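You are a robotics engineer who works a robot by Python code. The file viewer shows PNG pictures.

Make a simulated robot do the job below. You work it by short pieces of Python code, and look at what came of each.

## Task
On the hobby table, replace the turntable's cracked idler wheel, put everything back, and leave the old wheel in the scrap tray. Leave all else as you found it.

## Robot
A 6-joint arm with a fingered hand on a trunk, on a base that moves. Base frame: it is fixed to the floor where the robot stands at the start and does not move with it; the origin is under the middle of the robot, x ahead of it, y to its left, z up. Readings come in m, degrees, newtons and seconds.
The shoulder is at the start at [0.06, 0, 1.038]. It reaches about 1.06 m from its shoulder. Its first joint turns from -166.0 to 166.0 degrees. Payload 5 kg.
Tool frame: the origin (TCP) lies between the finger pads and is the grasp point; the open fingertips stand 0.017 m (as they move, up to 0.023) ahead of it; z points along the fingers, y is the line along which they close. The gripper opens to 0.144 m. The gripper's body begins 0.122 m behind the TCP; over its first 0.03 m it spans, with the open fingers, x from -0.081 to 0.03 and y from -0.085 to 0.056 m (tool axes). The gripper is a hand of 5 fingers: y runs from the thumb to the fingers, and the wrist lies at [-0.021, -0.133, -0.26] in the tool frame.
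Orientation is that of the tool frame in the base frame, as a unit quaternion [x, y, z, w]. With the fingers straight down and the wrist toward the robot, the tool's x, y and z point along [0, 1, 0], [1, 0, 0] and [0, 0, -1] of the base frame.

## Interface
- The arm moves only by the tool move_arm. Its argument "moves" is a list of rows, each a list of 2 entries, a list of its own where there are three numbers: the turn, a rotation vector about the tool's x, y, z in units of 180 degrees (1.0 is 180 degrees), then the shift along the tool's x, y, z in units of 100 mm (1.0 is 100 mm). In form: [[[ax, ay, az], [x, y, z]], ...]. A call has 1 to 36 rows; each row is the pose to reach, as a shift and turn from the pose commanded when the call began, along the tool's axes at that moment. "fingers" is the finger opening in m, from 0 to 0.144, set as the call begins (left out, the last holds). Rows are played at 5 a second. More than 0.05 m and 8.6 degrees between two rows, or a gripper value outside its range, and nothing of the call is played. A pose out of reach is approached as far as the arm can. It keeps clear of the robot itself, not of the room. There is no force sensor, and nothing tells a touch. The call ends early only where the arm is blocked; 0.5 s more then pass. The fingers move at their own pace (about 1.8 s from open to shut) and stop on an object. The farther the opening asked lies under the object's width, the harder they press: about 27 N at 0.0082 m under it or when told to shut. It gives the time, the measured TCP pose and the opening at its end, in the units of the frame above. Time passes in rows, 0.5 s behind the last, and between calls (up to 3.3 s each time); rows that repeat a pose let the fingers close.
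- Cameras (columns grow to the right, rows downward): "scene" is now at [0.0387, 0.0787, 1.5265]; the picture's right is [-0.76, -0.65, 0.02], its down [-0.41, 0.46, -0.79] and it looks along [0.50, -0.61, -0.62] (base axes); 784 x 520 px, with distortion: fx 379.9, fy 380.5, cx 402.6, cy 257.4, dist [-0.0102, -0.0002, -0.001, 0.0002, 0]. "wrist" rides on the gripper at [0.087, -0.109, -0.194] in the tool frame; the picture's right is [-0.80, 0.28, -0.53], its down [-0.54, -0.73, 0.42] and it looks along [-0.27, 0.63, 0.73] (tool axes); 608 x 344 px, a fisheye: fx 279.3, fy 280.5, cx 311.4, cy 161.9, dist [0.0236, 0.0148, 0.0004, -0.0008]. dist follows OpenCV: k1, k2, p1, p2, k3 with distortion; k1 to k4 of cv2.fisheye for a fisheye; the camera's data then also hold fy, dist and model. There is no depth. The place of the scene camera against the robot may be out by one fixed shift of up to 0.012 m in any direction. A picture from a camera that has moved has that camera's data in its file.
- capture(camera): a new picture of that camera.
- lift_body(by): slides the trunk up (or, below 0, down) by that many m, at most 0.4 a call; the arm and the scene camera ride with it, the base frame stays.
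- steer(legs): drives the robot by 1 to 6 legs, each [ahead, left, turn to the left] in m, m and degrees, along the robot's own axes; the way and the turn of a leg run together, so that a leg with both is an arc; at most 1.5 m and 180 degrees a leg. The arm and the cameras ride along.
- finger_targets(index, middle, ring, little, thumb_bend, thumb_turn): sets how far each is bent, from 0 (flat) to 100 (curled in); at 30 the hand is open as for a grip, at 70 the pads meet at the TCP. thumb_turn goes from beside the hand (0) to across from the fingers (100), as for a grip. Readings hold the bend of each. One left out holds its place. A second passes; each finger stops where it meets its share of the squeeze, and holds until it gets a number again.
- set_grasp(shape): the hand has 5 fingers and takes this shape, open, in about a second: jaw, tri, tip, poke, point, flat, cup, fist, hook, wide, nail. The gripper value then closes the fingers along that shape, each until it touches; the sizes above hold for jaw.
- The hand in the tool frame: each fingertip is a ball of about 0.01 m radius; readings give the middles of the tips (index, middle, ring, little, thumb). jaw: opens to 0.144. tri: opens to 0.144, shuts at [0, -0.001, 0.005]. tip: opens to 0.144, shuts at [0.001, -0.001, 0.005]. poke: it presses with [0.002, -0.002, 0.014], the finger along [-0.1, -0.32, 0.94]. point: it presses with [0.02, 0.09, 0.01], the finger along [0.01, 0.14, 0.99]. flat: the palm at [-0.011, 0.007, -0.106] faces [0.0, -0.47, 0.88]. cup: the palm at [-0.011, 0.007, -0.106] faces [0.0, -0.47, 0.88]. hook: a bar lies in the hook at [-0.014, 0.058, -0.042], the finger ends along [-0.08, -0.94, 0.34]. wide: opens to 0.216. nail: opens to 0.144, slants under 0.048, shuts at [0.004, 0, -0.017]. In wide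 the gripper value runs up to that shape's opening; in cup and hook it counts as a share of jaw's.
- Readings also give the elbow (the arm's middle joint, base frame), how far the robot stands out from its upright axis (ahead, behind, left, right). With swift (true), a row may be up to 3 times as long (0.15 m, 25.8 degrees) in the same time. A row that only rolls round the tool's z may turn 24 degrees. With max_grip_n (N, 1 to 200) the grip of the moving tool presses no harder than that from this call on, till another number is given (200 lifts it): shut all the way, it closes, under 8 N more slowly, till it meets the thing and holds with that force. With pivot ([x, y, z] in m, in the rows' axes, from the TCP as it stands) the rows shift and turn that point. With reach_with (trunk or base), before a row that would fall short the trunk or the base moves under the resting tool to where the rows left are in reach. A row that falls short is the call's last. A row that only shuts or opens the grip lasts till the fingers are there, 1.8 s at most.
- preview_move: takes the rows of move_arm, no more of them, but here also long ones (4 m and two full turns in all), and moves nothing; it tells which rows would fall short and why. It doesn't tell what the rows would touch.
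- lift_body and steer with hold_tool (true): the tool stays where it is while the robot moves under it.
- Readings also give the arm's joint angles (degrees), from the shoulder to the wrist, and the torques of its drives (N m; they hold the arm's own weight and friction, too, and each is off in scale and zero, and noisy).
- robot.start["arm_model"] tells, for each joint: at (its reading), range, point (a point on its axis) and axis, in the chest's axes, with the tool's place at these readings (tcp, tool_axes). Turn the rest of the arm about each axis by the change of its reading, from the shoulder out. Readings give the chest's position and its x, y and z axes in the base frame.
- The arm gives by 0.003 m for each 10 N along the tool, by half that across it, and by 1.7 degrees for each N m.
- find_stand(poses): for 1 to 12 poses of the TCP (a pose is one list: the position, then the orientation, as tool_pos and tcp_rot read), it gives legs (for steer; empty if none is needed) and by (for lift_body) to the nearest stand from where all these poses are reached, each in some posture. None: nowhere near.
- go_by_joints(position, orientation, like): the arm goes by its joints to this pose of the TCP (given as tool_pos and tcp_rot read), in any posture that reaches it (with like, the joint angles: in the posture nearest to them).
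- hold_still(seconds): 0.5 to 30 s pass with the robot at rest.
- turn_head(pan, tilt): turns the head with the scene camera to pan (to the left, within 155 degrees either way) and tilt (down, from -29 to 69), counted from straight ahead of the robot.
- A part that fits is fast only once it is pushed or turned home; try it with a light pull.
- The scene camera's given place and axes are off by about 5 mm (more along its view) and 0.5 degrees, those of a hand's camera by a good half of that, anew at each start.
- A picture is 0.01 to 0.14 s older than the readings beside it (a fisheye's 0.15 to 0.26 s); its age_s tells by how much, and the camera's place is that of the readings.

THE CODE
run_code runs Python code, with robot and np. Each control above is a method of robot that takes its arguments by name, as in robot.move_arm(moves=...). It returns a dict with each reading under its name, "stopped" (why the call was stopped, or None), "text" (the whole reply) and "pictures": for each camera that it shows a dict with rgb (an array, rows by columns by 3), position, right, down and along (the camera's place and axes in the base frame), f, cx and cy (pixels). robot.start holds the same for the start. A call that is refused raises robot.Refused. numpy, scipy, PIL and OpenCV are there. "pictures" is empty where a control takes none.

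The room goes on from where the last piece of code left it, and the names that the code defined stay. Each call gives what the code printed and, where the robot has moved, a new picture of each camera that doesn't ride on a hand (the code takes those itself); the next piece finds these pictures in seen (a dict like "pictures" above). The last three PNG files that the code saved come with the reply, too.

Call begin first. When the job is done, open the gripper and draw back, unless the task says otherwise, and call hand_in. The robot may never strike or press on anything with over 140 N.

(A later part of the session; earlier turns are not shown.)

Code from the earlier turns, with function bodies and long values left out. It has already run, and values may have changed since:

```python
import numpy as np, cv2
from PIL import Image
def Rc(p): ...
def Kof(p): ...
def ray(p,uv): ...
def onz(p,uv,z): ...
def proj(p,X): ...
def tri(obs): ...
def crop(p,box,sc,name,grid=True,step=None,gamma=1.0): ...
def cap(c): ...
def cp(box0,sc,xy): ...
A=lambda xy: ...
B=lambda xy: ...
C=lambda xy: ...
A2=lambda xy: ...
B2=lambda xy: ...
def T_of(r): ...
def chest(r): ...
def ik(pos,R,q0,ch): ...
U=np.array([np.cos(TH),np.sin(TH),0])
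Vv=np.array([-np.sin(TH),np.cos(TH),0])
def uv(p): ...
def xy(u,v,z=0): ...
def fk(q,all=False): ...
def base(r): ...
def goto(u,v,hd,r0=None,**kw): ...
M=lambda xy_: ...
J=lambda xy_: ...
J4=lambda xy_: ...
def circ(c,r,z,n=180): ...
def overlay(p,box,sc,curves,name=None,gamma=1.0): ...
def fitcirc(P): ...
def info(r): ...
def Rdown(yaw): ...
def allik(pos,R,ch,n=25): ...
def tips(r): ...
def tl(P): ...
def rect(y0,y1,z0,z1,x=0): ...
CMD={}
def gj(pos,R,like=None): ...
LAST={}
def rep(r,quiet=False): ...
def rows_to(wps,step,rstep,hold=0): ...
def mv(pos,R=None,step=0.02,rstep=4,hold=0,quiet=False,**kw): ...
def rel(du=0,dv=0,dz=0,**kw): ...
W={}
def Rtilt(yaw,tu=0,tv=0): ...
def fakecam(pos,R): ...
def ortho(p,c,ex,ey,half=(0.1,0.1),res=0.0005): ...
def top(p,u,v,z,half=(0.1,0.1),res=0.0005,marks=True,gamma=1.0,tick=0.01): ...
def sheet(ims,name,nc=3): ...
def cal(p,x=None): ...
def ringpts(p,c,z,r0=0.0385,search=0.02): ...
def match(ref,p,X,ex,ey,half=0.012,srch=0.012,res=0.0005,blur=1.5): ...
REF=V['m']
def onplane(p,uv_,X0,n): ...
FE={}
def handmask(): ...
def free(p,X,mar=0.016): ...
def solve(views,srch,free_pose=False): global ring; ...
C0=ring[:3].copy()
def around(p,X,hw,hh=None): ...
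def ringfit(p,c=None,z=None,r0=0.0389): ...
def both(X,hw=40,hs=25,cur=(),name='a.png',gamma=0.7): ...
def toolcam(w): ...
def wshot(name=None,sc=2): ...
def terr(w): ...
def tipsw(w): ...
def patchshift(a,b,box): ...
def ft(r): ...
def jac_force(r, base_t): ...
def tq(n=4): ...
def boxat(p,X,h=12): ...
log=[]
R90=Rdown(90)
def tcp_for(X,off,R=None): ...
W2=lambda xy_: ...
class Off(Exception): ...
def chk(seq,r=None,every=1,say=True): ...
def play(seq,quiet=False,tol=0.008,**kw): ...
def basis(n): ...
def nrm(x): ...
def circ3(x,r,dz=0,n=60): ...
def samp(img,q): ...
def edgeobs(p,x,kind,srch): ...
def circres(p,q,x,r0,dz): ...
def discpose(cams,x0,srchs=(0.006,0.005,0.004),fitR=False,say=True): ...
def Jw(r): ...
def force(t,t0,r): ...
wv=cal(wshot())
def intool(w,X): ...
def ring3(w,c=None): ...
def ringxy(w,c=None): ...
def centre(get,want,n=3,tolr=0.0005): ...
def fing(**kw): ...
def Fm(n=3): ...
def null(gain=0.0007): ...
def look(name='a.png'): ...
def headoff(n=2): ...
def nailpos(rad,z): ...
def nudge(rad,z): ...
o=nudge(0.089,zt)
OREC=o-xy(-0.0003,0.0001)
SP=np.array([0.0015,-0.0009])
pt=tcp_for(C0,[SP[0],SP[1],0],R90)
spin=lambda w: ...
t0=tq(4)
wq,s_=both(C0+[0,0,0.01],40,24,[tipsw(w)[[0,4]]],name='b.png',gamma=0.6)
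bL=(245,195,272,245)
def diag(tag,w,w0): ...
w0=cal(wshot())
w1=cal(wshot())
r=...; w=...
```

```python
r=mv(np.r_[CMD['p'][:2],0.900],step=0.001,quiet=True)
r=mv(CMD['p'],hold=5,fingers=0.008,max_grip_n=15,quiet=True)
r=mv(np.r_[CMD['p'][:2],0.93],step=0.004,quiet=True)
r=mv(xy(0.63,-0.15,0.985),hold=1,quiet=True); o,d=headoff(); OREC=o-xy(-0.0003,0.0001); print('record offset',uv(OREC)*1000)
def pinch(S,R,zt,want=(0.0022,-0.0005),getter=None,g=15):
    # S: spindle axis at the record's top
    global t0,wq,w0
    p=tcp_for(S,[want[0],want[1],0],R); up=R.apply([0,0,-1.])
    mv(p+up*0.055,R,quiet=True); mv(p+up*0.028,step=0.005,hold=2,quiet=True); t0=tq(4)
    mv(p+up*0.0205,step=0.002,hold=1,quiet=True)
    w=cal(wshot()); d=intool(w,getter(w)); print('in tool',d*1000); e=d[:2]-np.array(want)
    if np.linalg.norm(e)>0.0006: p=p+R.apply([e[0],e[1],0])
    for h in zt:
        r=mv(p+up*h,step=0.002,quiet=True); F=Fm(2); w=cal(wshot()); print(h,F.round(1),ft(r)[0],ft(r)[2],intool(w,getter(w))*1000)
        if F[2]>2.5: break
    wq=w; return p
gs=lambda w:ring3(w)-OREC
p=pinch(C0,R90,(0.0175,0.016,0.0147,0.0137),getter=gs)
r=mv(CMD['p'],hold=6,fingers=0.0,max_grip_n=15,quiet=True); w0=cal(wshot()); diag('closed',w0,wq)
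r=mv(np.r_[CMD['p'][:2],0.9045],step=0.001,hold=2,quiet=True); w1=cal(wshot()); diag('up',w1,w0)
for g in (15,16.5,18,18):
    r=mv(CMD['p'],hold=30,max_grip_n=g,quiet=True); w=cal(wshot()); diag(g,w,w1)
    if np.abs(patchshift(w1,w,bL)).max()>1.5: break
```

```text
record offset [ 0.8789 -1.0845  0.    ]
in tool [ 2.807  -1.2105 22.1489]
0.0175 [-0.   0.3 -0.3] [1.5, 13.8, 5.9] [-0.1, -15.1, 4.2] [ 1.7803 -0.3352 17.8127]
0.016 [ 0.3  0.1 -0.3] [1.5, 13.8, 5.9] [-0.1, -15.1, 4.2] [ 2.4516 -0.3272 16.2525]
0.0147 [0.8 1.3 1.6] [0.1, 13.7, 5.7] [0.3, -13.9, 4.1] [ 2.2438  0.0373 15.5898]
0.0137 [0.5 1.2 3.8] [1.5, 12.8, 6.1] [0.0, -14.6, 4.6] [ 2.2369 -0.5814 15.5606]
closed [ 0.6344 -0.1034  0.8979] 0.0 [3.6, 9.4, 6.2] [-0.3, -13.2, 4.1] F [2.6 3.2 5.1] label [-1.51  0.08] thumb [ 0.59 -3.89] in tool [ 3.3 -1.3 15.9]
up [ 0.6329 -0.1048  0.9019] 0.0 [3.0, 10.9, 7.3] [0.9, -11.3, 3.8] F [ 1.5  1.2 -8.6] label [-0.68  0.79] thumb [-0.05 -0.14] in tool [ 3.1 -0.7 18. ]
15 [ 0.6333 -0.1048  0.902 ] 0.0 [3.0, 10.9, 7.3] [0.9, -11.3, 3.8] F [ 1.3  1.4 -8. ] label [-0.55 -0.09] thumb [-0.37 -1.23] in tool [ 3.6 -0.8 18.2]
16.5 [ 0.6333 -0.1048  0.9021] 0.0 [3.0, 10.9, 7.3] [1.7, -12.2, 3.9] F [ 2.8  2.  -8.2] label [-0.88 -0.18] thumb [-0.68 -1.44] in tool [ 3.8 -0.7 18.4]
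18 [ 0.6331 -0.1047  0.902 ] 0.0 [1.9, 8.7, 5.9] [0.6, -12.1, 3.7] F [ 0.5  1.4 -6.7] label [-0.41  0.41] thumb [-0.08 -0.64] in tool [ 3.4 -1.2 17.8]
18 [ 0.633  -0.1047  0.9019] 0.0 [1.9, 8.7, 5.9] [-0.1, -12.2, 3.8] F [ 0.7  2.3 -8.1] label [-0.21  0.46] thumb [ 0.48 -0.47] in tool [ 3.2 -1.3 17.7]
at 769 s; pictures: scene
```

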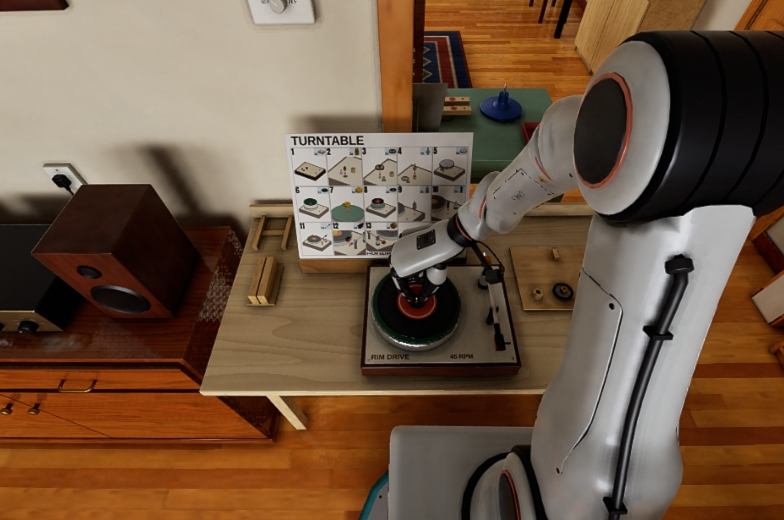

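```python
r=mv(np.r_[CMD['p'][:2],0.8995],step=0.001,quiet=True)
r=mv(CMD['p'],hold=5,fingers=0.008,max_grip_n=15,quiet=True)
r=mv(np.r_[CMD['p'][:2],0.93],step=0.004,quiet=True)
r=mv(xy(0.63,-0.15,0.985),hold=1,quiet=True); o,d=headoff(); OREC=o-xy(-0.0003,0.0001); print('record offset',uv(OREC)*1000)
s_=cal(cap('scene'))
# table height from wood-grain match between wrist view 9 / earlier views and the head view
for z in (0.776,0.780,0.784,0.788):
    out=[]
    for X in (xy(0.58,0.24,z),xy(0.66,0.2,z),xy(0.49,0.38,z)):
        for p in (cal(W[9]),wv):
            Y,sc_=match(cal(REF),p,X,U,Vv,0.04,0.012,0.001); out.append((np.round(uv(Y-X)[:2]*1000,1).tolist(),round(float(sc_),2)) if Y is not None else None)
    print(z,out)
PK=xy(0.61,0.13,0.782)
overlay(s_,(190,240,400,410),6,[circ(PK,0.1,0.782,90),circ(PK,0.1,0.82,90)],'a.png')
print(chk(rows_to([(xy(0.633,-0.105,0.955),R90),(xy(0.612,0.13,0.955),R90),(xy(0.612,0.13,0.83),R90)],0.01,3),every=3))
```

```text
record offset [ 0.8983 -1.0738  0.    ]
0.776 [([-2.2, 3.1], 0.96), ([-3.8, 5.0], 0.96), ([-1.9, 3.0], 0.97), ([-3.3, 3.9], 0.96), ([2.0, 3.1], 0.71), None]
0.78 [([-0.8, 2.2], 0.96), ([-1.9, 2.2], 0.95), ([-1.6, 3.3], 0.93), ([-1.9, 1.0], 0.96), ([4.7, 1.9], 0.71), None]
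0.784 [([0.5, 1.6], 0.95), ([-0.0, -0.8], 0.95), ([-1.1, 4.6], 0.89), ([-0.5, -1.8], 0.96), ([7.5, 0.6], 0.71), None]
0.788 [([1.9, 0.6], 0.96), ([1.9, -3.7], 0.95), ([-0.7, 5.2], 0.89), ([1.0, -4.4], 0.97), ([10.3, -0.8], 0.72), None]
max step [5.3575 0.    ] end q [ -31.   35.    0.  115.   67.   37. -137.]
True
at 776 s; pictures: scene, a.png
```

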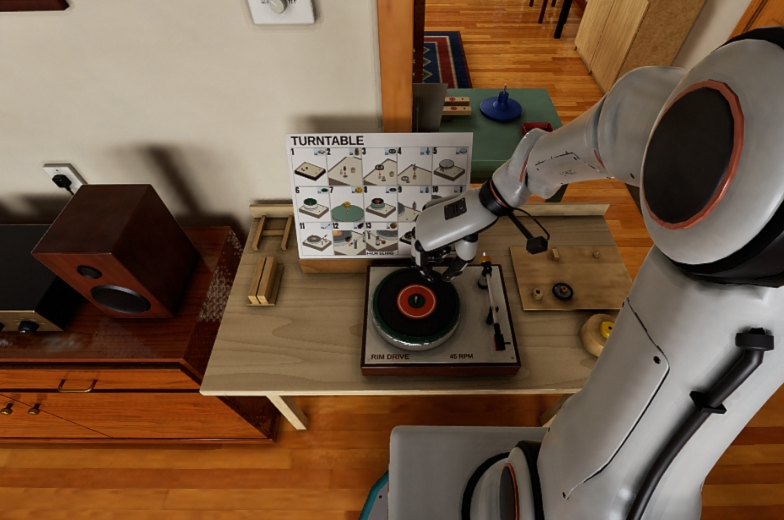

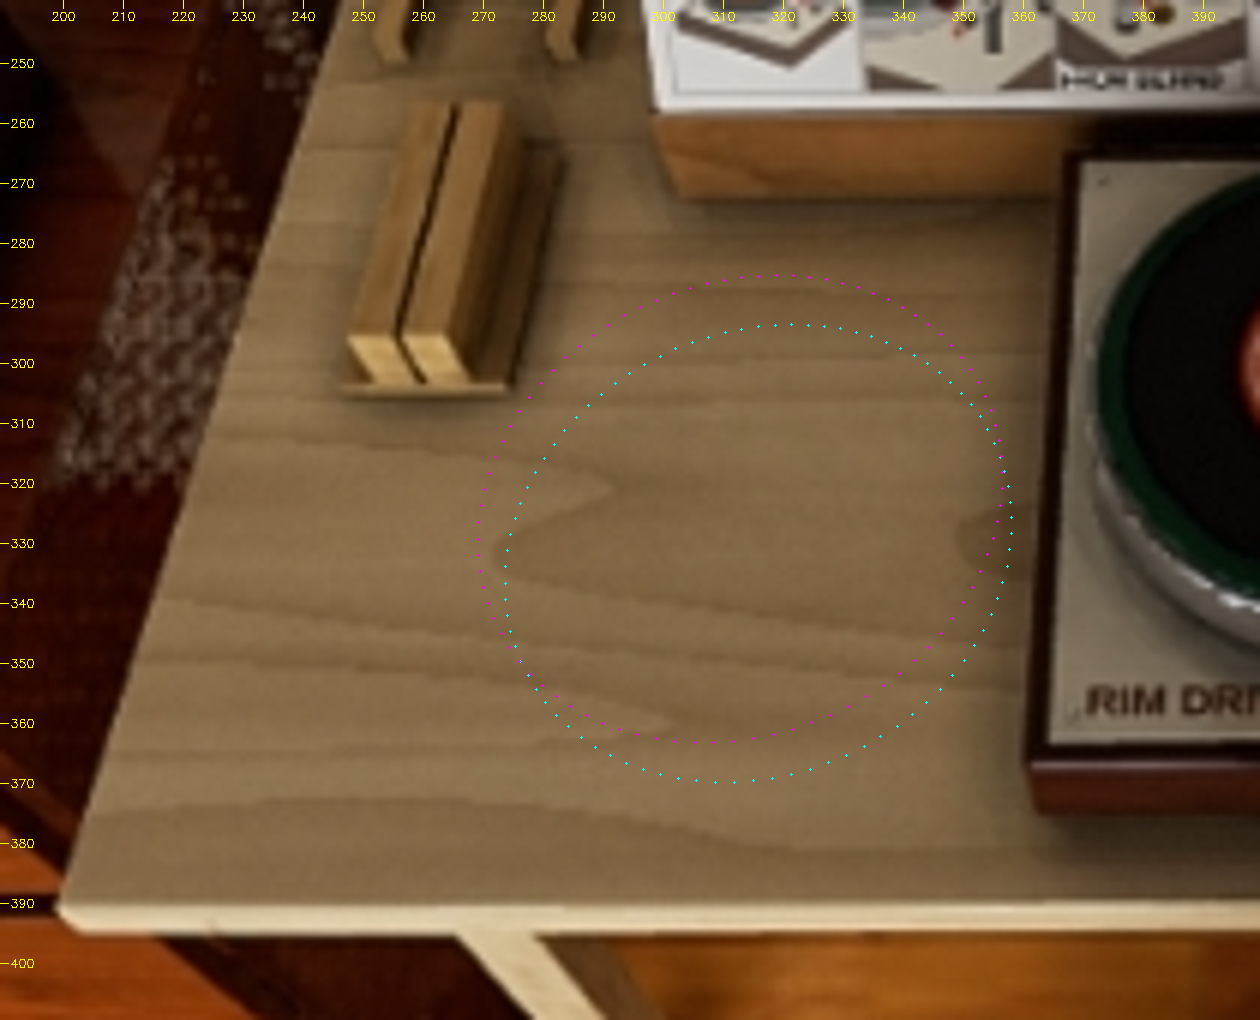

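```python
p=pinch(C0,R90,(0.0175,0.016,0.0147),want=(0.0013,-0.0005),getter=gs)
r=mv(CMD['p'],hold=6,fingers=0.0,max_grip_n=15.5,quiet=True); w0=cal(wshot()); diag('closed',w0,wq)
G2=[(wq,None),(w0,cal(cap('scene')))]
r=mv(np.r_[CMD['p'][:2],0.9055],step=0.001,hold=2,quiet=True); w1=cal(wshot()); diag('up',w1,w0)
for i in range(2):
    LAST['r']=robot.hold_still(seconds=4); w=cal(wshot()); diag(i,w,w1)
print(Fm(4),uv(CMD['p'])); G2.append((w,cal(cap('scene'))))
```

```text
in tool [ 1.3657 -0.9356 21.6168]
0.0175 [ 0.1 -0.2  0.1] [1.1, 13.4, 5.5] [0.9, -15.7, 4.1] [ 1.4946 -0.9552 17.3152]
0.016 [0.3 0.4 0.3] [1.1, 13.4, 5.5] [-0.2, -15.5, 4.3] [ 1.3915 -0.4659 16.2704]
0.0147 [0.6 0.8 1.5] [0.2, 13.3, 5.6] [-0.5, -15.2, 4.6] [ 1.226  -0.3154 14.9894]
closed [ 0.6328 -0.1038  0.8972] 0.0063 [1.2, 11.1, 4.9] [0.0, -12.7, 3.2] F [0.6 1.9 0.4] label [-0.24  0.14] thumb [-0.02 -1.1 ] in tool [ 1.3 -0.5 15.2]
up [ 0.6329 -0.1043  0.9024] 0.0061 [1.2, 11.1, 4.9] [1.4, -13.0, 2.6] F [ 0.1  0.5 -7.1] label [-0.76  0.54] thumb [-0.02  0.15] in tool [ 1.6 -0.8 16. ]
0 [ 0.6329 -0.1043  0.9023] 0.0061 [1.2, 11.1, 4.9] [1.4, -13.0, 2.6] F [ 0.2  1.  -7.9] label [ 0.01 -0.05] thumb [-0.01  0.02] in tool [ 1.6 -0.8 16. ]
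1 [ 0.6329 -0.1043  0.9023] 0.0061 [1.2, 11.1, 4.9] [1.4, -13.0, 2.6] F [-0.1  0.7 -7.7] label [ 0.02 -0.05] thumb [0.   0.03] in tool [ 1.6 -0.8 16. ]
[ 0.2096  0.9175 -7.7696] [ 0.6324 -0.1046  0.9055]
at 802 s; pictures: scene
```

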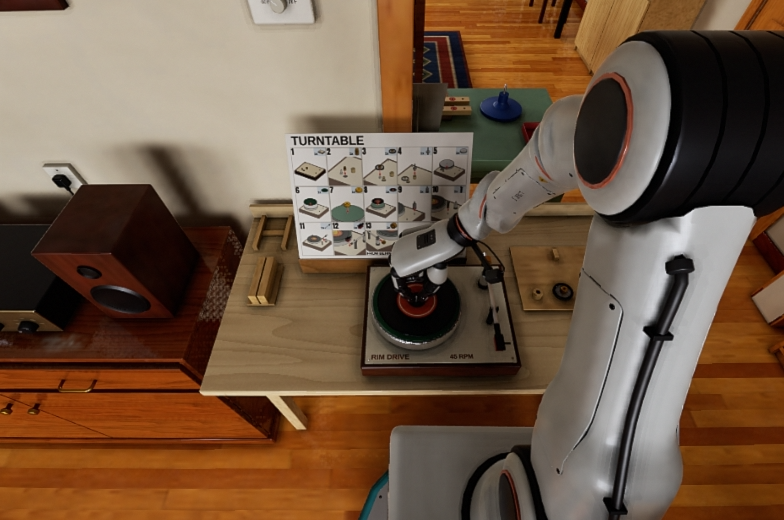

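```python
PLIFT=CMD['p'].copy(); ok=True
for z in (0.912,0.919,0.927,0.938,0.955):
    r=mv(np.r_[PLIFT[:2],z],step=0.002,hold=1,quiet=True); w=cal(wshot()); G2.append((w,cal(cap('scene'))))
    sh=patchshift(w1,w,bL); print(z,uv(w['tool'][0]),r['width'],ft(r)[0],ft(r)[2],force(r['joint torques'],t0,r).round(1),sh,patchshift(w1,w,(170,200,205,250)))
    if sh is None or np.abs(sh).max()>2.0: ok=False; break
def smooth(p1,n):
    p0=CMD['p']; s_=np.linspace(0,1,n+1)[1:]; s_=s_*s_*(3-2*s_); return [(p0+(np.array(p1)-p0)*k,CMD['R']) for k in s_]
if ok:
    PPK=xy(0.607,0.137,0.955)
    r=play(smooth(PPK,26),quiet=True); w=cal(wshot()); print(r['width'],patchshift(w1,w,bL))
    r=play(smooth(np.r_[PPK[:2],0.866],16)+[(np.r_[PPK[:2],0.866],R90)]); wL=cal(wshot('a.png')); print(patchshift(w1,wL,bL)); sL=cal(cap('scene'))
```

```text
0.912 [ 0.6339 -0.1052  0.9085] 0.0061 [1.2, 11.1, 4.9] [1.4, -13.0, 2.6] [ 0.3  1.5 -9.9] [-0.05  0.02] [-0.2   0.82]
0.919 [ 0.6337 -0.1043  0.918 ] 0.0061 [1.2, 11.1, 4.9] [1.4, -13.0, 2.6] [ 0.3  0.7 -9.7] [ 0.   -0.03] [-0.4   0.75]
0.927 [ 0.6339 -0.1041  0.9267] 0.0061 [1.2, 11.1, 4.9] [1.4, -13.0, 2.6] [-0.1 -0.3 -7.9] [-0.01 -0.  ] [-0.81  0.03]
0.938 [ 0.6329 -0.1049  0.939 ] 0.0061 [1.2, 11.1, 4.9] [1.4, -13.0, 2.6] [-0.2 -0.5 -7.6] [0.02 0.06] [-0.89 -0.17]
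0.955 [ 0.6319 -0.1038  0.9541] 0.0049 [1.2, 11.1, 4.9] [-0.3, -12.9, 3.6] [-0.9 -1.  -7.3] [-0.36  0.57] [-1.29 -3.05]
0.0058 [-0.8   0.34]
t 819.4 uv [0.6068 0.137  0.865 ] err mm [-0.2 -0.  -1. ] deg [-0.02  0.11  0.09] w 0.0059 stop None q [-31.7, 30.3, 0.0, 115.9, 60.5, 38.2, -129.2]
[-0.97  0.48]
at 819 s; pictures: scene, a.png
```

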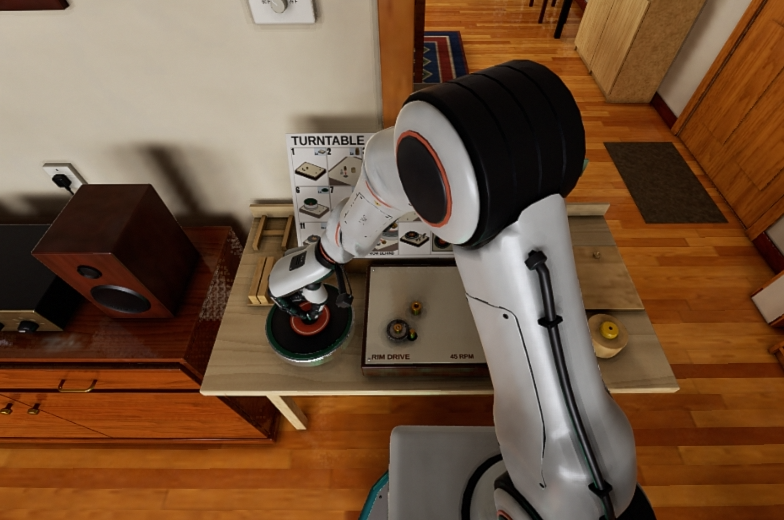

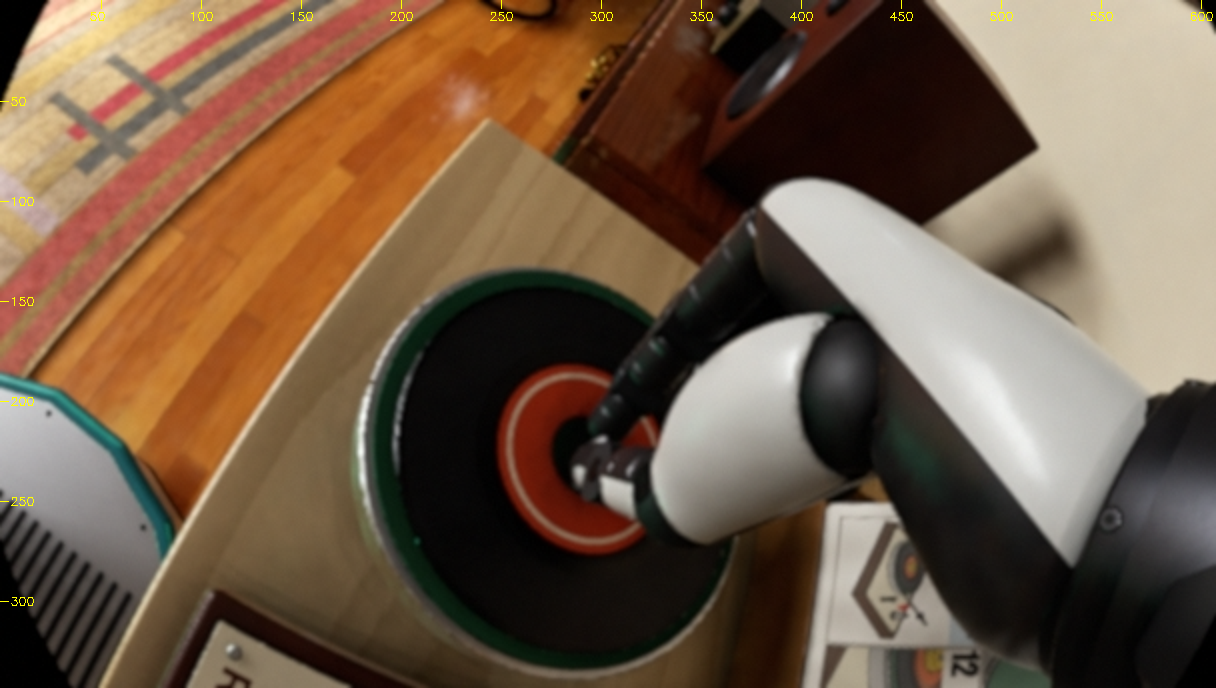

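```python
tl_=tq(3); G3=[]
for z in np.arange(0.860,0.829,-0.002):
    r=mv(np.r_[PPK[:2],z],step=0.002,quiet=True); w=cal(wshot()); F=force(r['joint torques'],tl_,r); G3.append(w)
    print(round(z,4),uv(w['tool'][0]),r['width'],F.round(1),patchshift(wL,w,bL),patchshift(wL,w,(170,200,205,250)))
    if F[2]>3.5: break
x=discpose([w],np.r_[w['tool'][0]+xy(-0.001,-0.002,-0.017),0,0],srchs=(0.008,0.006,0.004))
```

```text
0.86 [0.6077 0.1377 0.8593] 0.0065 [-0.5 -0.5  0.5] [ 0.44 -0.5 ] [0.43 0.49]
0.858 [0.609  0.1367 0.8577] 0.0065 [-0.4  0.1 -0.8] [ 0.38 -0.44] [0.38 0.88]
0.856 [0.6076 0.1371 0.8563] 0.0065 [ 0.2  0.9 -1.5] [ 0.43 -0.49] [0.47 0.42]
0.854 [0.6081 0.1379 0.8548] 0.0065 [ 0.2  0.8 -1.4] [ 0.38 -0.38] [0.5  0.36]
0.852 [0.6069 0.1375 0.8519] 0.0065 [ 0.1  1.  -0.9] [ 0.39 -0.42] [0.4  0.61]
0.85 [0.6071 0.1367 0.8505] 0.0065 [ 0.2 -0.2 -0.5] [ 0.38 -0.42] [0.36 0.93]
0.848 [0.609  0.1374 0.8476] 0.0065 [ 0.2  0.3 -0.7] [ 0.42 -0.61] [0.5  0.76]
0.846 [0.6084 0.1369 0.8464] 0.0065 [-0.1 -0.3 -0.1] [ 0.39 -0.57] [0.29 0.72]
0.844 [0.6092 0.1352 0.8431] 0.0065 [ 0.5  1.2 -2.1] [ 0.41 -0.55] [0.29 0.64]
0.842 [0.6076 0.1362 0.8417] 0.0065 [ 0.4  0.5 -1. ] [ 0.39 -0.58] [0.38 0.11]
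0.84 [0.6078 0.1362 0.8412] 0.0065 [ 0.8  1.1 -2.7] [ 0.35 -0.49] [0.46 0.81]
0.838 [0.6076 0.1363 0.8383] 0.0065 [ 1.   2.3 -3.3] [ 0.33 -0.46] [0.43 0.46]
0.836 [0.6079 0.1376 0.8359] 0.0065 [ 0.9  1.3 -1.8] [ 0.41 -0.47] [0.49 0.61]
0.834 [0.6069 0.1365 0.8346] 0.0066 [ 1.1  2.3 -3.4] [ 0.33 -0.37] [0.59 0.36]
0.832 [0.6072 0.1381 0.8335] 0.0067 [1.6 2.1 0.8] [ 0.4  -0.15] [0.53 1.43]
0.83 [0.607  0.1372 0.834 ] 0.0069 [1.  0.6 6.3] [ 0.52 -0.36] [0.67 0.55]
disc [0.6066 0.1362 0.8149] lean deg (u,v) [ 1.03 -0.33] [(63, 58)] med 0.27 []
at 830 s; pictures: scene
```

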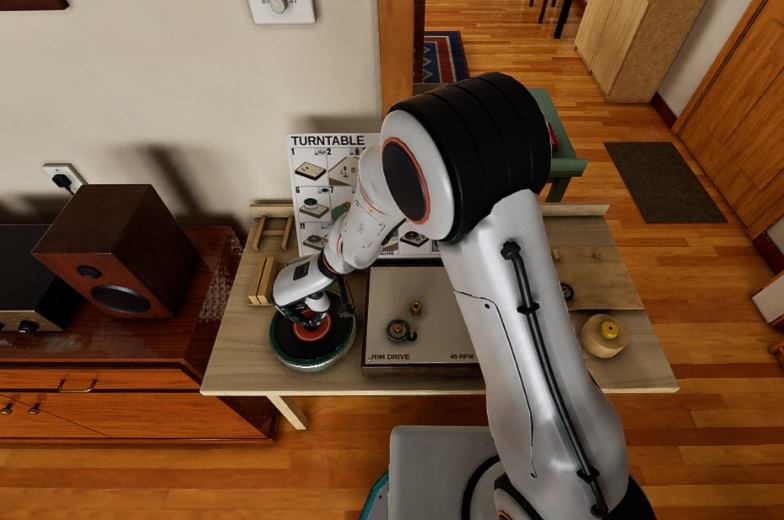

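```python
wT=w; sT=cal(cap('scene')); print(Fm(3),force(tq(3),tl_,LAST['r']))
for nm,p_ in (('wL',wL),('.846',G3[7]),('.838',G3[11]),('.834',G3[13]),('.832',G3[14]),('.830',wT)):
    print(nm,end=' '); x=discpose([p_],np.r_[p_['tool'][0]+xy(-0.001,-0.002,-0.017),0,0],srchs=(0.008,0.006,0.004),say=False)
    print((intool(p_,x[:3])*1000).round(1),np.degrees(p_['tool'][1].inv().apply(nrm(x))[:2]).round(2),'world',np.degrees(x[3:5]).round(2))
discpose([sL],np.r_[xy(0.607,0.136,0.849),0,0]); xT=discpose([sT],np.r_[xy(0.607,0.136,0.8175),0,0])
a=overlay(sT,(262,300,362,380),9,[circ(xy(0.6066,0.1365),0.1,0.783,60)],gamma=0.6); b=crop(sT,(378,290,428,350),12,None,gamma=0.6)
Image.fromarray(np.hstack([a,b])).save('a.png')
```

```text
[ 0.5714  4.744  -6.572 ] [1.5043 1.2549 7.2988]
wL [ 0.7 -1.5 19.5] [-1.52  0.21] world [1.48 0.31]
.846 [ 0.6 -1.2 19.6] [-1.57  1.15] world [1.68 1.25]
.838 [ 0.5 -1.2 19.5] [-1.08  1.37] world [1.23 1.52]
.834 [ 0.4 -1.  19.6] [-0.86  0.3 ] world [0.96 0.4 ]
.832 [ 0.3 -0.9 19.5] [-0.86 -0.49] world [ 0.9  -0.37]
.830 [ 0.4 -1.  19.1] [-0.94 -0.33] world [ 1.03 -0.33]
disc [0.6057 0.1326 0.8508] lean deg (u,v) [0.13 1.61] [(61, 37)] med 0.2 []
disc [0.6082 0.135  0.8144] lean deg (u,v) [-0.84  0.39] [(61, 44)] med 0.17 []
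at 834 s; pictures: scene, a.png
```

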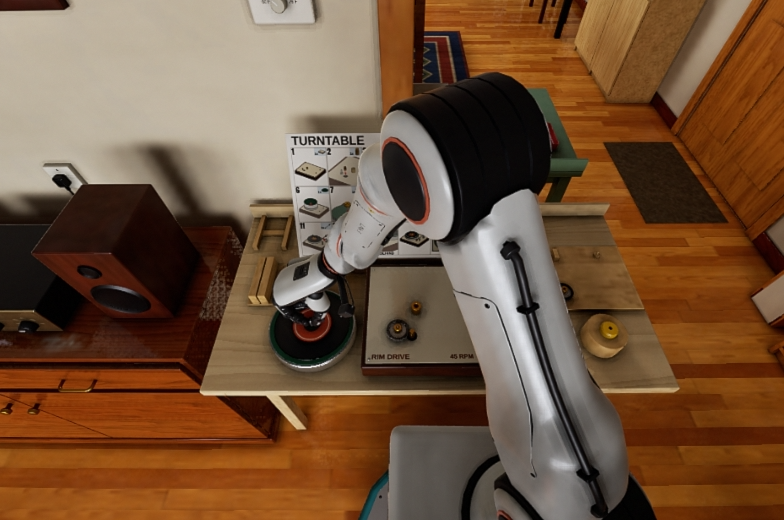

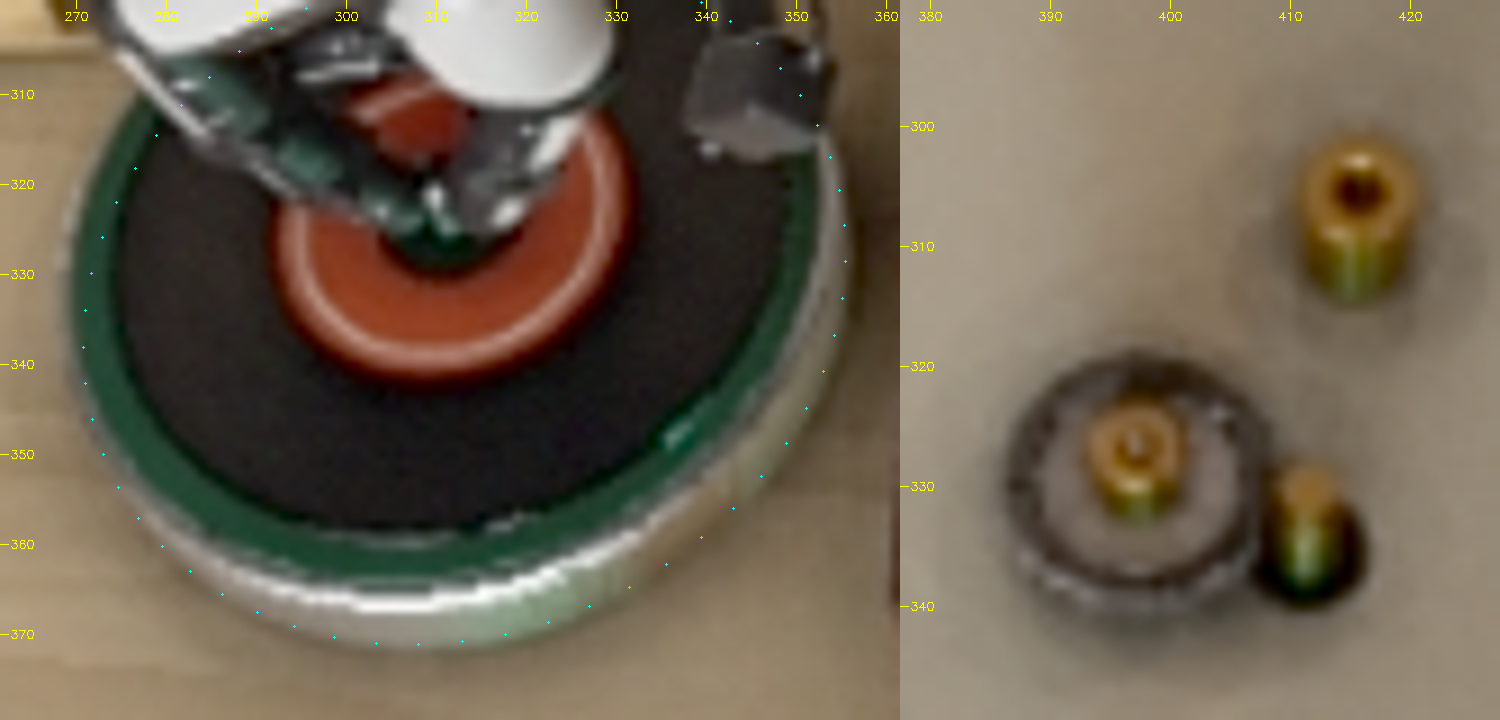

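```python
for zz in (0.857,0.861,0.865): print(zz,uv(onz(sT,(415.7,305.3),zz)))
print('closed',intool(w0,ring3(w0))*1000,'up',intool(w1,ring3(w1))*1000)
cT=np.r_[xy(0.6066,0.1365)[:2],0.8175]
print('now',intool(wT,ring3(wT,cT))*1000)
for z in (0.829,0.828,0.827,0.826,0.825):
    r=mv(np.r_[PPK[:2],z],step=0.001,quiet=True,tol=0.012); F=force(tq(3),tl_,r); w=cal(wshot())
    print(z,uv(w['tool'][0]),r['width'],F.round(1),patchshift(wT,w,bL),patchshift(wT,w,(170,200,205,250)),'thumb',patchshift(wT,w,(292,228,322,256)),intool(w,ring3(w,cT))*1000)
    if F[2]>13: break
```

```text
0.857 [ 0.6345 -0.1056  0.857 ]
0.861 [ 0.6322 -0.1055  0.861 ]
0.865 [ 0.6299 -0.1054  0.865 ]
closed [ 0.3958 -1.5308 15.2417] up [ 0.7174 -1.8996 15.9659]
now [ 0.6644 -1.7537 17.2237]
0.829 [0.6068 0.1371 0.8335] 0.007 [1.5 1.7 9.6] [ 0.52 -0.37] [0.14 1.08] thumb [0.07 0.2 ] [ 0.6002 -1.624  16.2496]
0.828 [0.6086 0.1367 0.8324] 0.007 [ 1.6  1.3 10.1] [ 0.52 -0.37] [0.23 0.42] thumb [0.05 0.2 ] [ 0.6007 -1.6234 16.2518]
0.827 [0.6091 0.1384 0.8327] 0.0075 [ 0.5  0.9 12.6] [ 0.32 -0.51] [-0.11  0.15] thumb [0.02 0.38] [ 0.8772 -1.7484 16.004 ]
0.826 [0.609  0.1386 0.8324] 0.0076 [ 0.8  0.2 15. ] [ 0.4  -0.44] [ 0.24 -0.39] thumb [-0.03  0.52] [ 0.8308 -1.8713 15.7723]
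at 842 s; pictures: scene
```

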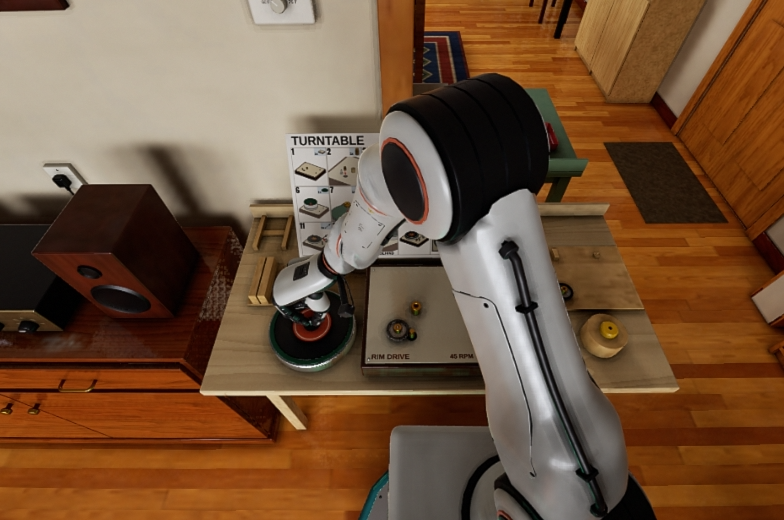

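```python
def z3(cT,n=2):
    L=[]
    for i in range(n):
        w=cal(wshot()); L.append(intool(w,ring3(w,cT))*1000)
    return np.mean(L,0).round(2),w
for z in (0.825,0.824,0.823,0.826,0.828,0.829,0.830):
    r=mv(np.r_[PPK[:2],z],step=0.001,quiet=True,tol=0.014); F=force(tq(3),tl_,r); d,w=z3(cT)
    print(z,r['width'],F.round(1),patchshift(wT,w,bL),'thumb',patchshift(wT,w,(292,228,322,256)),d,ft(r)[0],ft(r)[2])
print([ (intool(g,ring3(g))*1000).round(2) for g,_ in G2[:3]])
```

```text
0.825 0.0077 [ 0.8  0.6 16.6] [ 0.56 -0.57] thumb [-0.04  0.61] [ 0.81 -1.85 15.55] [2.1, 9.9, 4.2] [1.5, -12.3, 2.8]
0.824 0.0075 [ 0.9  0.1 16.9] [ 0.52 -0.48] thumb [-0.03  0.67] [ 0.82 -1.96 15.45] [1.5, 9.1, 5.1] [0.6, -12.6, 2.8]
0.823 0.0076 [ 0.8  1.1 18.3] [ 0.65 -0.78] thumb [-0.04  0.62] [ 0.86 -1.79 15.33] [1.5, 9.1, 5.1] [0.6, -12.6, 2.8]
0.826 0.0076 [ 0.9  0.5 15.3] [ 0.48 -0.55] thumb [-0.05  0.67] [ 0.86 -1.89 15.47] [1.5, 9.1, 5.1] [0.6, -12.6, 2.8]
0.828 0.008 [ 1.4  0.7 11.2] [ 0.35 -0.35] thumb [-0.03  0.69] [ 0.8  -1.89 15.89] [2.1, 10.1, 4.2] [0.6, -12.6, 2.8]
0.829 0.008 [1.6 1.5 8.4] [ 0.35 -0.32] thumb [-0.04  0.69] [ 0.71 -1.82 16.11] [2.1, 10.1, 4.2] [0.6, -12.6, 2.8]
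0.83 0.008 [1.5 1.7 6.4] [ 0.29 -0.27] thumb [-0.05  0.64] [ 0.73 -1.81 16.25] [2.1, 10.1, 4.2] [0.6, -12.6, 2.8]
[array([ 0.33, -1.39, 14.99]), array([ 0.4 , -1.53, 15.24]), array([ 0.68, -1.87, 16.03])]
at 855 s; pictures: scene
```

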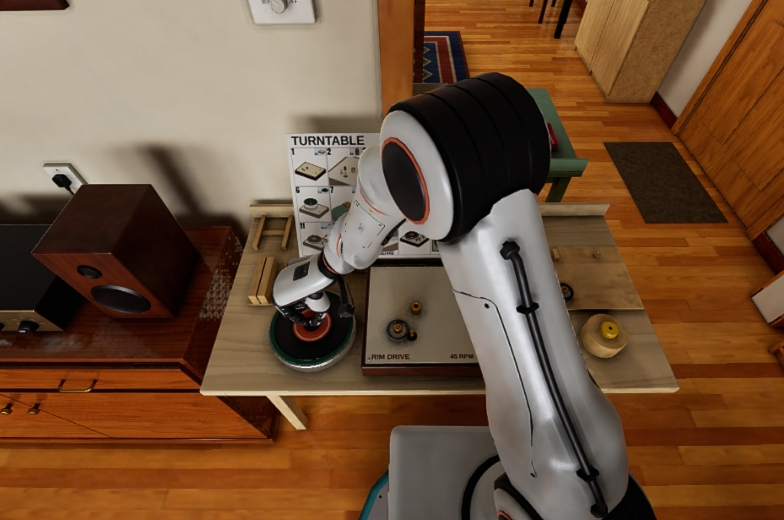

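```python
print('hanging',intool(wL,ring3(wL,np.r_[cT[:2],0.849]))*1000)
r=mv(CMD['p'],hold=8,max_grip_n=8,quiet=True,tol=0.014)
for z in np.arange(0.831,0.8401,0.001):
    r=mv(np.r_[PPK[:2],z],step=0.001,quiet=True,tol=0.014); F=force(tq(2),tl_,r); d,w=z3(cT,1)
    print(round(z,4),r['width'],F.round(1),d,uv(w['tool'][0]))
    if d[2]>18.5: break
r=mv(np.r_[PPK[:2],z-0.001],step=0.001,quiet=True,tol=0.014)
r=mv(CMD['p'],hold=8,max_grip_n=14,quiet=True,tol=0.014); zs=z
for z in np.arange(zs-0.002,0.8259,-0.001):
    r=mv(np.r_[PPK[:2],z],step=0.001,quiet=True,tol=0.014); F=force(tq(2),tl_,r); d,w=z3(cT,1)
    print('down',round(z,4),r['width'],F.round(1),d)
    if F[2]>13.5: break
```

```text
hanging [ 0.6358 -1.9562 18.3432]
0.831 0.0058 [1.5 0.8 6.9] [ 0.48 -1.21 16.95] [0.6068 0.1379 0.833 ]
0.832 0.0055 [1.3 1.4 4.6] [ 0.52 -1.16 17.3 ] [0.6067 0.1378 0.8335]
0.833 0.0055 [1.3 2.1 2.4] [ 0.78 -1.22 17.67] [0.608  0.137  0.8347]
0.834 0.0066 [1.1 1.1 2.5] [ 0.73 -1.39 18.1 ] [0.6071 0.1382 0.8364]
0.835 0.0053 [1.3 1.9 1. ] [ 1.   -1.56 19.38] [0.6073 0.1372 0.8356]
down 0.833 0.0046 [1.3 2.2 5.2] [ 1.42 -1.29 18.72]
down 0.832 0.0047 [1.5 2.2 8. ] [ 1.36 -1.36 18.28]
down 0.831 0.0047 [ 1.6  1.9 10.3] [ 1.24 -1.26 18.27]
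down 0.83 0.0047 [ 1.6  1.5 12.7] [ 1.21 -1.23 18.21]
down 0.829 0.0049 [ 1.5  0.7 13.8] [ 1.31 -1.17 17.97]
at 873 s; pictures: scene
```

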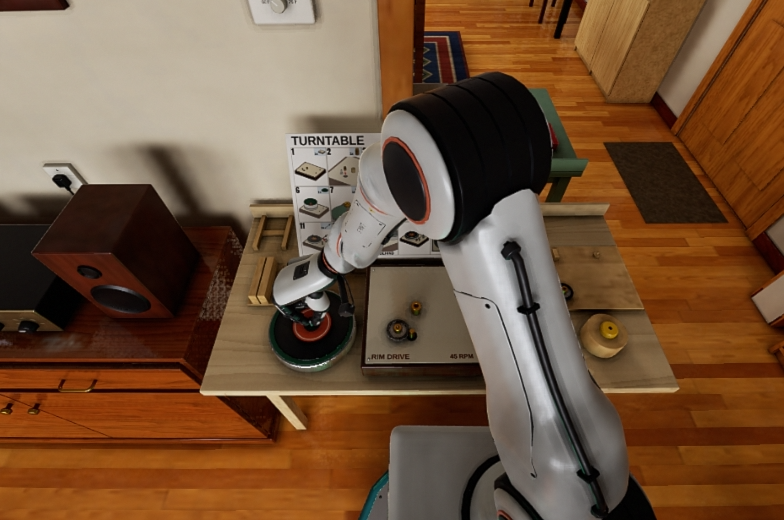

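```python
r=mv(np.r_[PPK[:2],0.8315],step=0.001,quiet=True,tol=0.014); wRel0=cal(wshot())
r=mv(CMD['p'],hold=5,fingers=0.010,quiet=True); wRel=cal(wshot())
r=mv(np.r_[PPK[:2],0.86],step=0.003,quiet=True); wP1=cal(wshot())
r=mv(np.r_[PPK[:2],0.94],step=0.012,quiet=True); wP2=cal(wshot())
r=mv(xy(0.60,-0.12,0.94),quiet=True,fingers=0.06,hold=2); wI1=cal(wshot('b.png'))
r=mv(xy(0.62,-0.19,0.97),Rtilt(90,10,-10),quiet=True,hold=2); wI2=cal(wshot()); sI=cal(cap('scene'))
sheet([overlay(p,(255,175,345,265),6,[],gamma=0.6) for p in (wRel0,wRel,wP1)],'a.png')
I0=xy(0.572,-0.066,0.855)
sheet([overlay(p,around(p,I0+xy(0.015,-0.015),h),600//(2*h),[],gamma=0.7) for p,h in ((wI1,50),(wI2,50),(sI,25))],'c.png')
```

```text
at 886 s; pictures: scene, b.png, a.png, c.png
```

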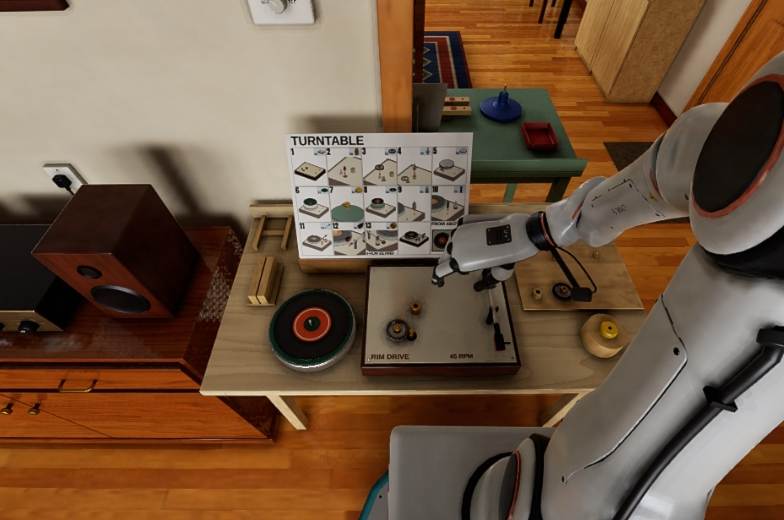

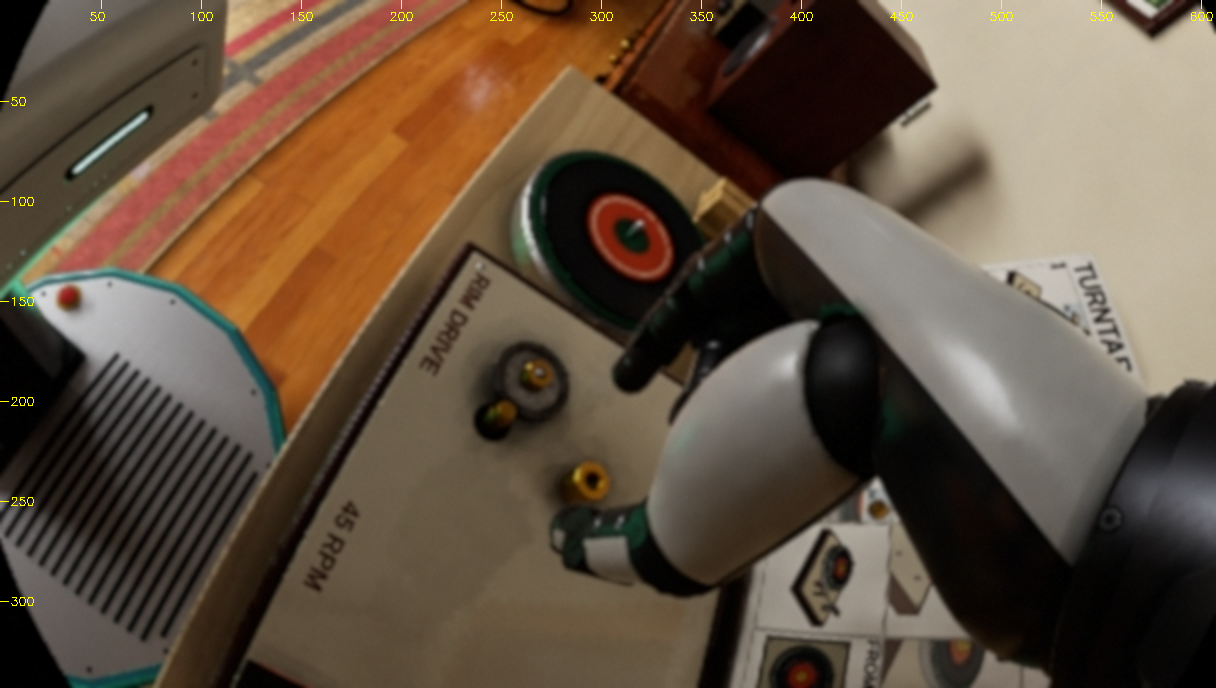

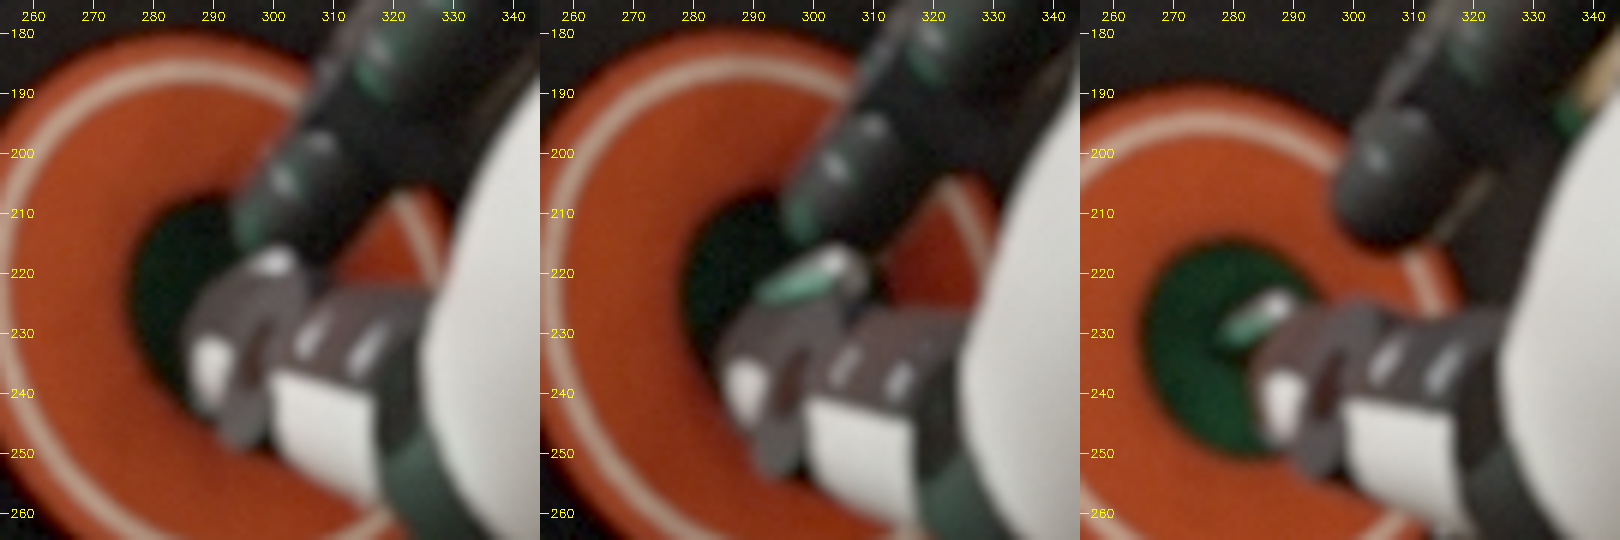

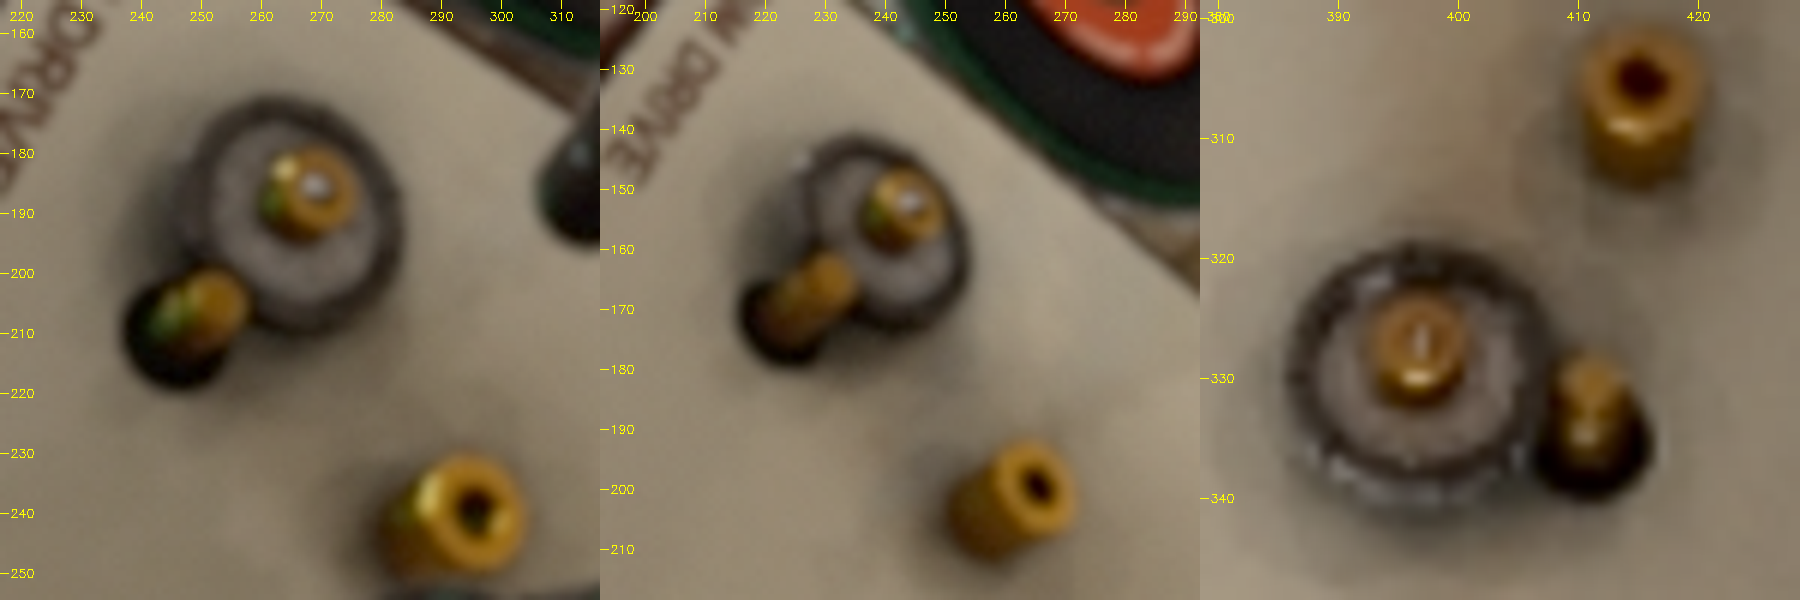

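```python
def regcam(p,ref=None,keys=('45','RPM','RIM','DRIVE'),say=False):
    # shift the camera so that the deck's lettering lands where it is in the reference
    D=[]
    for k in keys:
        X0=FE[k]['X']
        if p['model']=='fisheye' and not free(p,X0,0.012): continue
        X,sc_=match(cal(REF),p,X0,U,Vv,0.016,0.005)
        if X is not None and sc_>0.85: D.append(X-X0)
    q=dict(p); d=np.mean(D,0) if D else np.zeros(3); q['position']=p['position']-d
    if say: print('reg',len(D),uv(d)*1000)
    return q
a1,a2,a3=regcam(wI1,say=True),regcam(wI2,say=True),regcam(sI,say=True)
b1=around(wI1,I0+xy(0.015,-0.015),50); b2=around(wI2,I0+xy(0.015,-0.015),50); b3=around(sI,I0+xy(0.015,-0.015),25)
def T3(p1,p2,p3): 
    X,e=tri([(a1,cp(b1,6,p1)),(a2,cp(b2,6,(p2[0]-600,p2[1]))),(a3,cp(b3,12,(p3[0]-1200,p3[1])))]); return X,e
for k,pp in [('pin',((317,187),(910,202),(1420,342))),('hubtop',((319,190),(912,203),(1419,340))),('disc',((302,213),(887,230),(1421,360))),('bearing',((477,510),(1038,487),(1642,80))),('pulley',((217,300),(828,279),(1592,382)))]:
    X,e=T3(*pp); print(k,uv(X),e)
ims=[]
for z in (0.852,0.856,0.860,0.868):
    ims+=[top(p,0.572,-0.066,z,(0.035,0.035),0.0002,tick=0.005,gamma=0.7) for p in (a1,a2,a3)]
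sheet(ims,'a.png',3)
ims=[]
for z in (0.794,0.798,0.802,0.814):
    ims+=[top(cal(p),0.7117,-0.4754,z,(0.035,0.035),0.0002,tick=0.005,gamma=0.7) for p in (W[4],W[5],REF)]
sheet(ims,'b.png',3)
```

```text
reg 3 [2.1117 1.2211 0.    ]
reg 2 [0.1691 0.6894 0.    ]
reg 4 [ 0.6368 -0.4028  0.    ]
pin [ 0.5743 -0.0646  0.8649] [[0.0, -0.0], [0.4, 0.1], [0.1, 0.3]]
hubtop [ 0.5749 -0.0645  0.8647] [[0.1, -0.3], [0.3, 0.2], [0.1, 0.2]]
disc [ 0.5762 -0.0647  0.8536] [[-0.1, -0.1], [0.7, 0.2], [0.1, 0.4]]
bearing [ 0.6306 -0.1051  0.8616] [[0.4, 0.2], [0.3, -0.1], [0.0, 0.3]]
pulley [ 0.5671 -0.0957  0.8629] [[0.1, 0.2], [0.8, -0.0], [0.1, 0.5]]
at 886 s; pictures: a.png, b.png
```

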